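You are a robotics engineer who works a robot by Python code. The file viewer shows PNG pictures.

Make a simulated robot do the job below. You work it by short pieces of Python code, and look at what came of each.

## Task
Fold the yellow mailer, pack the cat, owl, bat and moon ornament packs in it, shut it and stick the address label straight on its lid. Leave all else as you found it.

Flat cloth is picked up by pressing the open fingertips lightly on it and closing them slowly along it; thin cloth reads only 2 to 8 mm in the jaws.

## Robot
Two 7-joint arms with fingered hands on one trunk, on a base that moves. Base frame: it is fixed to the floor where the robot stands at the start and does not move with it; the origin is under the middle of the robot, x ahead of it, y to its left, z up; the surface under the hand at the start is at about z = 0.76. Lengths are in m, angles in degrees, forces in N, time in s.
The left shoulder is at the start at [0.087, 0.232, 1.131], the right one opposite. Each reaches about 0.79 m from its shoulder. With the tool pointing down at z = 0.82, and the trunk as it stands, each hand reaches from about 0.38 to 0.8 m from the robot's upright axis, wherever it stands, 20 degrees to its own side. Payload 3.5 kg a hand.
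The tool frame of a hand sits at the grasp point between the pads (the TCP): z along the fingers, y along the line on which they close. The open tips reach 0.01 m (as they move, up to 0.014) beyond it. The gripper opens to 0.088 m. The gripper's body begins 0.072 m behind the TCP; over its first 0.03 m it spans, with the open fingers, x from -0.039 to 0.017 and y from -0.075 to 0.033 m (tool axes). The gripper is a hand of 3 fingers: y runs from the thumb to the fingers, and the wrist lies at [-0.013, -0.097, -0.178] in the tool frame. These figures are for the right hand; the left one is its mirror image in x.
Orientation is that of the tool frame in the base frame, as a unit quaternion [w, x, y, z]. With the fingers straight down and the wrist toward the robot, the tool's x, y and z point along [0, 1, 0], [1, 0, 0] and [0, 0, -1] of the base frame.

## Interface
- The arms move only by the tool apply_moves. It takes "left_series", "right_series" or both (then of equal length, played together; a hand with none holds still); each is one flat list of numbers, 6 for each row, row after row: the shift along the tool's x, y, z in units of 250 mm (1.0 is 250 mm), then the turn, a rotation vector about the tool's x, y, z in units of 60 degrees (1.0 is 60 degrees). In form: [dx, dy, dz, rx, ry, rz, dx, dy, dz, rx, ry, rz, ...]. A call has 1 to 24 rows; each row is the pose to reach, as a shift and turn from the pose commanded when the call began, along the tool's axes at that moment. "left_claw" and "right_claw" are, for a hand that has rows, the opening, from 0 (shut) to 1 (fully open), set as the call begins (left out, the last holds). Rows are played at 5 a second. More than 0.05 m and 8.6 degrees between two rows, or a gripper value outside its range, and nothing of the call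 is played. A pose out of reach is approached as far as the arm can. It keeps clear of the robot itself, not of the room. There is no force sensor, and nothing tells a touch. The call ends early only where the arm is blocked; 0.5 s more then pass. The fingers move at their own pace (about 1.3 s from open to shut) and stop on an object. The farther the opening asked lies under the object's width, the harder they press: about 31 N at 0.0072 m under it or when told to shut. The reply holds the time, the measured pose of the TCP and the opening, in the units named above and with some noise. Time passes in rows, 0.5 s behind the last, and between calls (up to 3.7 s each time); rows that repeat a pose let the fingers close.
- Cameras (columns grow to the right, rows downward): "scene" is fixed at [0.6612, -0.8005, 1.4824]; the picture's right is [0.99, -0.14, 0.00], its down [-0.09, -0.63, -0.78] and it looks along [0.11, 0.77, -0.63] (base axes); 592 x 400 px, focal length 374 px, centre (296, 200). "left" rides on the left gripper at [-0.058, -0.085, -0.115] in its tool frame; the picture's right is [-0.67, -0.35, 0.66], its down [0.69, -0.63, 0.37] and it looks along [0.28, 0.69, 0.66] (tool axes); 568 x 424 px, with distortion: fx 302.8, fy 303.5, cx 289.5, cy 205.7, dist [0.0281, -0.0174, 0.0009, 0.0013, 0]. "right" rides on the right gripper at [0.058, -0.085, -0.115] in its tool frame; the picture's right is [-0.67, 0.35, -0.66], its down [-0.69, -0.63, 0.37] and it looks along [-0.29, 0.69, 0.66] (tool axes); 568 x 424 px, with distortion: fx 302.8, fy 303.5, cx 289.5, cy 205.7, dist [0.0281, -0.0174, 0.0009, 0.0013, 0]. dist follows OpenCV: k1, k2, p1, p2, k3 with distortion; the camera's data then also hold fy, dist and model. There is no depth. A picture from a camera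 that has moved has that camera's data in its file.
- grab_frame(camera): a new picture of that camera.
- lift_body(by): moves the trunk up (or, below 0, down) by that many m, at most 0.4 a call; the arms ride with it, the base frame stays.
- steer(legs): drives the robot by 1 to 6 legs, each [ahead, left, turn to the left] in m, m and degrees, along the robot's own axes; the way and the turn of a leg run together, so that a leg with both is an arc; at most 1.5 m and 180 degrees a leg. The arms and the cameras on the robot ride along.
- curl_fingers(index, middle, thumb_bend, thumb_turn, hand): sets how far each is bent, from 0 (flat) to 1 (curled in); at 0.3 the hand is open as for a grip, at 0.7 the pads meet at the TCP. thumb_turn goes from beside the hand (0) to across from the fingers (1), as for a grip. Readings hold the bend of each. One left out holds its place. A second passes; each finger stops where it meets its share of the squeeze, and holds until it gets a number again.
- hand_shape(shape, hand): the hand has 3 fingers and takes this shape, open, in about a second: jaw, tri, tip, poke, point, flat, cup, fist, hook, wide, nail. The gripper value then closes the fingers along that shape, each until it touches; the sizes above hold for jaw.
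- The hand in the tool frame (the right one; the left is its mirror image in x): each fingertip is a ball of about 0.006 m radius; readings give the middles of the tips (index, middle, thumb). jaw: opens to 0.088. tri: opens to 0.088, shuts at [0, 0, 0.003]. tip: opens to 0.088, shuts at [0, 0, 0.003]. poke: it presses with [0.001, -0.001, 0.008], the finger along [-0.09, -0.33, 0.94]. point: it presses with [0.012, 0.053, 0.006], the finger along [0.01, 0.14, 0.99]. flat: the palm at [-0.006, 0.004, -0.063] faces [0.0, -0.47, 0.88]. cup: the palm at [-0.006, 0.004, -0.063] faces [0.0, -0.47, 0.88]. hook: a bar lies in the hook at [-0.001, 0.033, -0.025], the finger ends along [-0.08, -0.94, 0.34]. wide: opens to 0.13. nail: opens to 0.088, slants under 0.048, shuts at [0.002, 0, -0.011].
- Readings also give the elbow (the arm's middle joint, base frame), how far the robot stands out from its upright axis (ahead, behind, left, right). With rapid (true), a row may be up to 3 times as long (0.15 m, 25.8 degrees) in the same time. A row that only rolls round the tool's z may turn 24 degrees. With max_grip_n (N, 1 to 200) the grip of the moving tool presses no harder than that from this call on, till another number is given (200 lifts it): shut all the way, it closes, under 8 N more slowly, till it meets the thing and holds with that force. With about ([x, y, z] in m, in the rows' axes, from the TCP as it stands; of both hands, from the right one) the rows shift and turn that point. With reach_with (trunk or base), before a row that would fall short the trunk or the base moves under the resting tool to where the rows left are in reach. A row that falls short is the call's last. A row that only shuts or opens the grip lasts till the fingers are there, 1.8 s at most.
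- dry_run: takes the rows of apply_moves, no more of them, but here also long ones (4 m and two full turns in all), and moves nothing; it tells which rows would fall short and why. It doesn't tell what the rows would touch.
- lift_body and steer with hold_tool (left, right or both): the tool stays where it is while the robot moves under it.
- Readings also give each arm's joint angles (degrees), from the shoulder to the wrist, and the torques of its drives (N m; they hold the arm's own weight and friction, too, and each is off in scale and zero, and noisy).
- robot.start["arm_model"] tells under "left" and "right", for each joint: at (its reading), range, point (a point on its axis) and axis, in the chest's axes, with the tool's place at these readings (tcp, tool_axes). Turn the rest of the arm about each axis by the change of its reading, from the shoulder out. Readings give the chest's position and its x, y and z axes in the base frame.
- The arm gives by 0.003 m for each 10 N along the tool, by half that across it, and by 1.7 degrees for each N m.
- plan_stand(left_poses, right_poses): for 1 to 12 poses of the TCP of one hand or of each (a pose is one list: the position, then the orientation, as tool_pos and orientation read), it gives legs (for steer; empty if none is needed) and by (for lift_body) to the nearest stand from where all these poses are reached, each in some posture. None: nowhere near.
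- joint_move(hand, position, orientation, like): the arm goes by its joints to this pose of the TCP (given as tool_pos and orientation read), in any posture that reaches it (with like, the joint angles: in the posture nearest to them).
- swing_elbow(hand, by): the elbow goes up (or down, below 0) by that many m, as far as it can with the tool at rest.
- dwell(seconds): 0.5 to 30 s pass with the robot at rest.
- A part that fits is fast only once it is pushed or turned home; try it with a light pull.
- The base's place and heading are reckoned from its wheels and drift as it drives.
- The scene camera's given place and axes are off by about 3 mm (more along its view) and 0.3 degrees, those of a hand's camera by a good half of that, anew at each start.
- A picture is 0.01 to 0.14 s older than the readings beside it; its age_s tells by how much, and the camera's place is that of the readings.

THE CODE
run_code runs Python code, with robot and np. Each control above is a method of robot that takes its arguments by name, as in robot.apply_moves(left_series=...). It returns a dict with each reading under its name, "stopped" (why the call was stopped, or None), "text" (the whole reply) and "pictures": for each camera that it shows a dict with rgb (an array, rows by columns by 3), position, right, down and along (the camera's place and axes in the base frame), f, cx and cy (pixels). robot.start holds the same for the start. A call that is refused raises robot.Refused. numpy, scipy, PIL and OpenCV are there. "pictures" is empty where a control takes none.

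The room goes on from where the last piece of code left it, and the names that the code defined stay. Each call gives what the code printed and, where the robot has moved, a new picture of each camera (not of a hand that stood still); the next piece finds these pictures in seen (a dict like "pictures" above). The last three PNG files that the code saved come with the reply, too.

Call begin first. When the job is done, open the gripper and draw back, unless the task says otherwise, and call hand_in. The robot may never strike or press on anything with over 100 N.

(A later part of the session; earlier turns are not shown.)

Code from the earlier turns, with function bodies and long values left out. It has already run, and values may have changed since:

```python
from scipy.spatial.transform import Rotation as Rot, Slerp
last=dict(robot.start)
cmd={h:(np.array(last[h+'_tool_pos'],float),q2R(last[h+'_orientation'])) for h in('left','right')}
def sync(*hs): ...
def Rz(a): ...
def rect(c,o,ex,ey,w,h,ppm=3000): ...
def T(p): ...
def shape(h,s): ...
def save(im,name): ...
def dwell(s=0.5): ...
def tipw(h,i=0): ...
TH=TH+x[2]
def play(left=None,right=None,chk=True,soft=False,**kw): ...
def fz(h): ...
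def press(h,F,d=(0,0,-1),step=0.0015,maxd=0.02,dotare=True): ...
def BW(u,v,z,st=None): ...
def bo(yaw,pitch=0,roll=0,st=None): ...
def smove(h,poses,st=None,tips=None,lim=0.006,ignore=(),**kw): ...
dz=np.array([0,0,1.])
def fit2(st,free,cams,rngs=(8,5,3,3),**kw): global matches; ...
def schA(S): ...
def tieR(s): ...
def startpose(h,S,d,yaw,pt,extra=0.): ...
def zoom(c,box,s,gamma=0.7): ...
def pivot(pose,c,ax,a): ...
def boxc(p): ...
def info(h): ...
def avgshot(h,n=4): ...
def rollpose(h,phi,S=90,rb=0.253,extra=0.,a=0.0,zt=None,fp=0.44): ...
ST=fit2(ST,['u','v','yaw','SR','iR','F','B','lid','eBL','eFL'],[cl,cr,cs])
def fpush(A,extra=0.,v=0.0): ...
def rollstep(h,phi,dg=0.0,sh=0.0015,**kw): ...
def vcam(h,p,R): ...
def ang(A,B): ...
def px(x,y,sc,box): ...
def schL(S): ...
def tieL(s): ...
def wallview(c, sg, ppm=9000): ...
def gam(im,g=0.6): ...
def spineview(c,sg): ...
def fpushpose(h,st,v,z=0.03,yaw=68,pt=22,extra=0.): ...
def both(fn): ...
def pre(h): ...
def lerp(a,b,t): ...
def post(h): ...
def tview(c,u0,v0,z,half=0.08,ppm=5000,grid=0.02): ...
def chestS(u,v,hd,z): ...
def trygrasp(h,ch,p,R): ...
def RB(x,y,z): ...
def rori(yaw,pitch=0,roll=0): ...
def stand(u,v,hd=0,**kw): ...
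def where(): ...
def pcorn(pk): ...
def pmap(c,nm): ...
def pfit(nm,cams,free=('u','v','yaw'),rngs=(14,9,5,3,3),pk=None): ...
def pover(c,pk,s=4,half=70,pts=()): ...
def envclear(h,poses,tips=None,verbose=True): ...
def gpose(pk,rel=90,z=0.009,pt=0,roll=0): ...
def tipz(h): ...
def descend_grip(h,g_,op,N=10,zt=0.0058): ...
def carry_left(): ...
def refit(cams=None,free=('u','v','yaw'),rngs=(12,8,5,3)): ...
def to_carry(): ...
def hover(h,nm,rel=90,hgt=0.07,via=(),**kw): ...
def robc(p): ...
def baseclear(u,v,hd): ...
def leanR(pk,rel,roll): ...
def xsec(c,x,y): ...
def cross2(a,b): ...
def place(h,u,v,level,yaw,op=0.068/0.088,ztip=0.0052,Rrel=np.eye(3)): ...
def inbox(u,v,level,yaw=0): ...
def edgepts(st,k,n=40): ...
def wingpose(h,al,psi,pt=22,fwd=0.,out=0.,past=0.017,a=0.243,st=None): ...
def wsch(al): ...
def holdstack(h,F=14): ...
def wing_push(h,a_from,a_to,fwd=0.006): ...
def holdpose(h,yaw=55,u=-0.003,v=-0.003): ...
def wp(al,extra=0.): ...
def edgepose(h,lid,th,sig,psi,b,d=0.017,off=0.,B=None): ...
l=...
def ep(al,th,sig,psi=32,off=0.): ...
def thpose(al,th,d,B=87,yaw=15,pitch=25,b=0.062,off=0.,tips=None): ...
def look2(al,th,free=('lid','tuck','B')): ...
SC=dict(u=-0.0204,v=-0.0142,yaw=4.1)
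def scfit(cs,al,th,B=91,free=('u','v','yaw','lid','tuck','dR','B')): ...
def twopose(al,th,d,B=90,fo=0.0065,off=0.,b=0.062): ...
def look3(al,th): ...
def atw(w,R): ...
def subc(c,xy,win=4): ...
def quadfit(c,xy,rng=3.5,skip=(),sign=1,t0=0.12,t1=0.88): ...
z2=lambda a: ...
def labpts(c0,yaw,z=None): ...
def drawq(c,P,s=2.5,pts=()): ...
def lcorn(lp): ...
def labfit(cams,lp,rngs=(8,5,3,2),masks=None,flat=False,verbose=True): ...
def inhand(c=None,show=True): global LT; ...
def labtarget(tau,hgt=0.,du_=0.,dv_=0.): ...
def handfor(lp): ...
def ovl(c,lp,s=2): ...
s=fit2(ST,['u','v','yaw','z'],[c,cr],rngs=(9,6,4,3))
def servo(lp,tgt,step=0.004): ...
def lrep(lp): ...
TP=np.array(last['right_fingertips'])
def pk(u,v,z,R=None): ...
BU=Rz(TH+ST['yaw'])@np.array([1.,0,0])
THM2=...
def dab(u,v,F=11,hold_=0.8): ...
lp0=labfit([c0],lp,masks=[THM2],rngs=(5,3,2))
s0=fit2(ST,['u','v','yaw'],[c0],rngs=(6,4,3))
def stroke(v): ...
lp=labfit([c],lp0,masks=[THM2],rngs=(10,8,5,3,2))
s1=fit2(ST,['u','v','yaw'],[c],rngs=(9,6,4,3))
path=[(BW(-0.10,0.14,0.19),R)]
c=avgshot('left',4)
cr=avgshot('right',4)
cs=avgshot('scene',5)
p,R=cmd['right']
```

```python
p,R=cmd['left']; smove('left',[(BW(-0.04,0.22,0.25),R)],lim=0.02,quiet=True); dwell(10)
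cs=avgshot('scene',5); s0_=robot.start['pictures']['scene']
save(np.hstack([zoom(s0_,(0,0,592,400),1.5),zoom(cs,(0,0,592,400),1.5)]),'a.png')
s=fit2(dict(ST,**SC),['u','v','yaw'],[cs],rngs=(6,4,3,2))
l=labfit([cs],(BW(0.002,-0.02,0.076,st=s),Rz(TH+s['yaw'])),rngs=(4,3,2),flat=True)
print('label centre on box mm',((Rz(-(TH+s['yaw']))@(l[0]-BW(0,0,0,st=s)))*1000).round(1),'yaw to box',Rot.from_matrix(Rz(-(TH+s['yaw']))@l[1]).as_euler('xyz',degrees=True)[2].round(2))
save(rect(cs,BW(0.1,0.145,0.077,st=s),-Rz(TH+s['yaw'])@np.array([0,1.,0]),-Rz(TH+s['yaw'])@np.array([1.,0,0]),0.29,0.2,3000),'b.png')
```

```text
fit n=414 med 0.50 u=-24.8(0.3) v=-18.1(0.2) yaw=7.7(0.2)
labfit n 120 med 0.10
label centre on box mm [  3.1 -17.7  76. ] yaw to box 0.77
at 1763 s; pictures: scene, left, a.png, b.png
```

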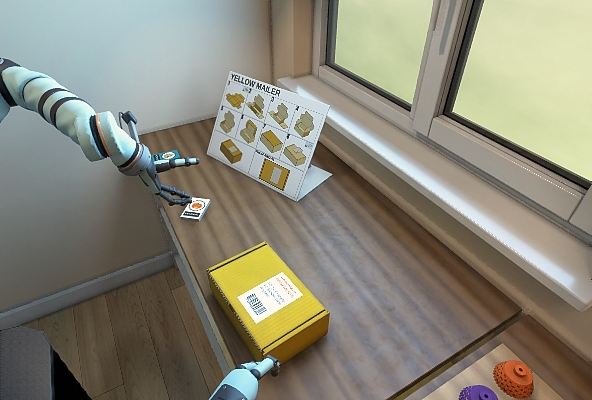

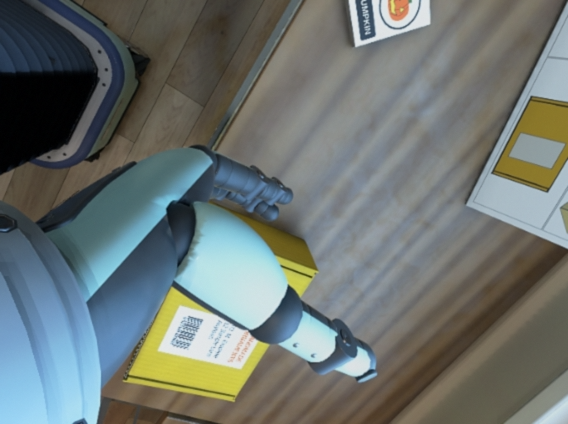

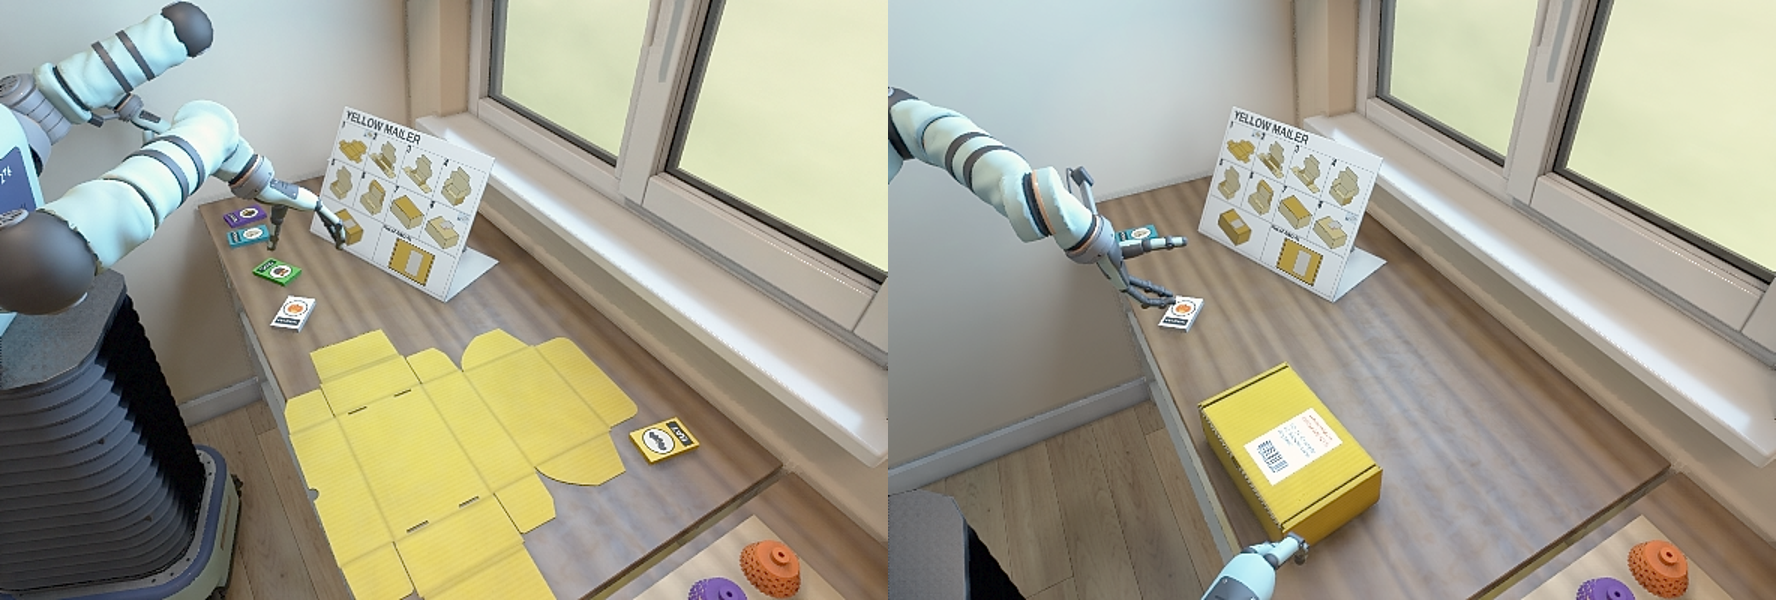

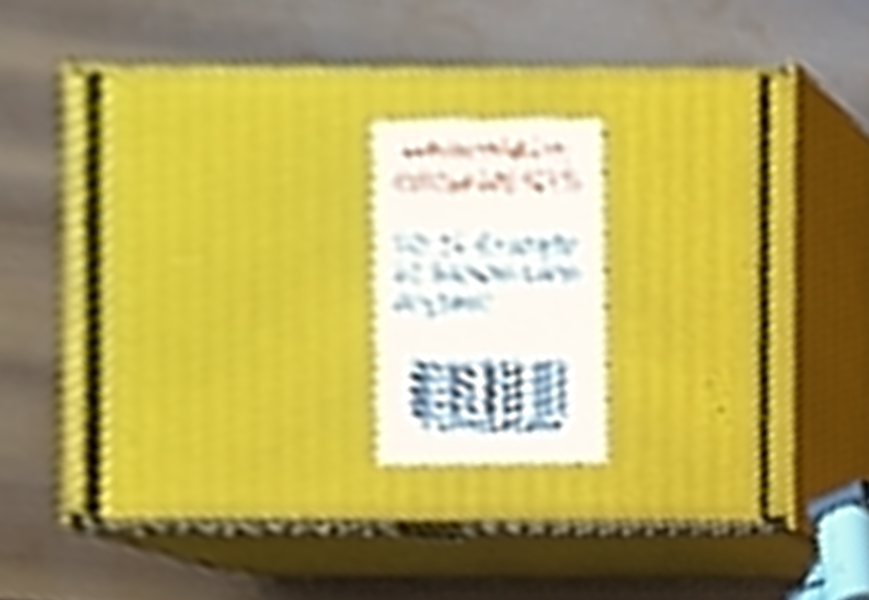

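Request:
hand_in()

```text
Handed in.
```

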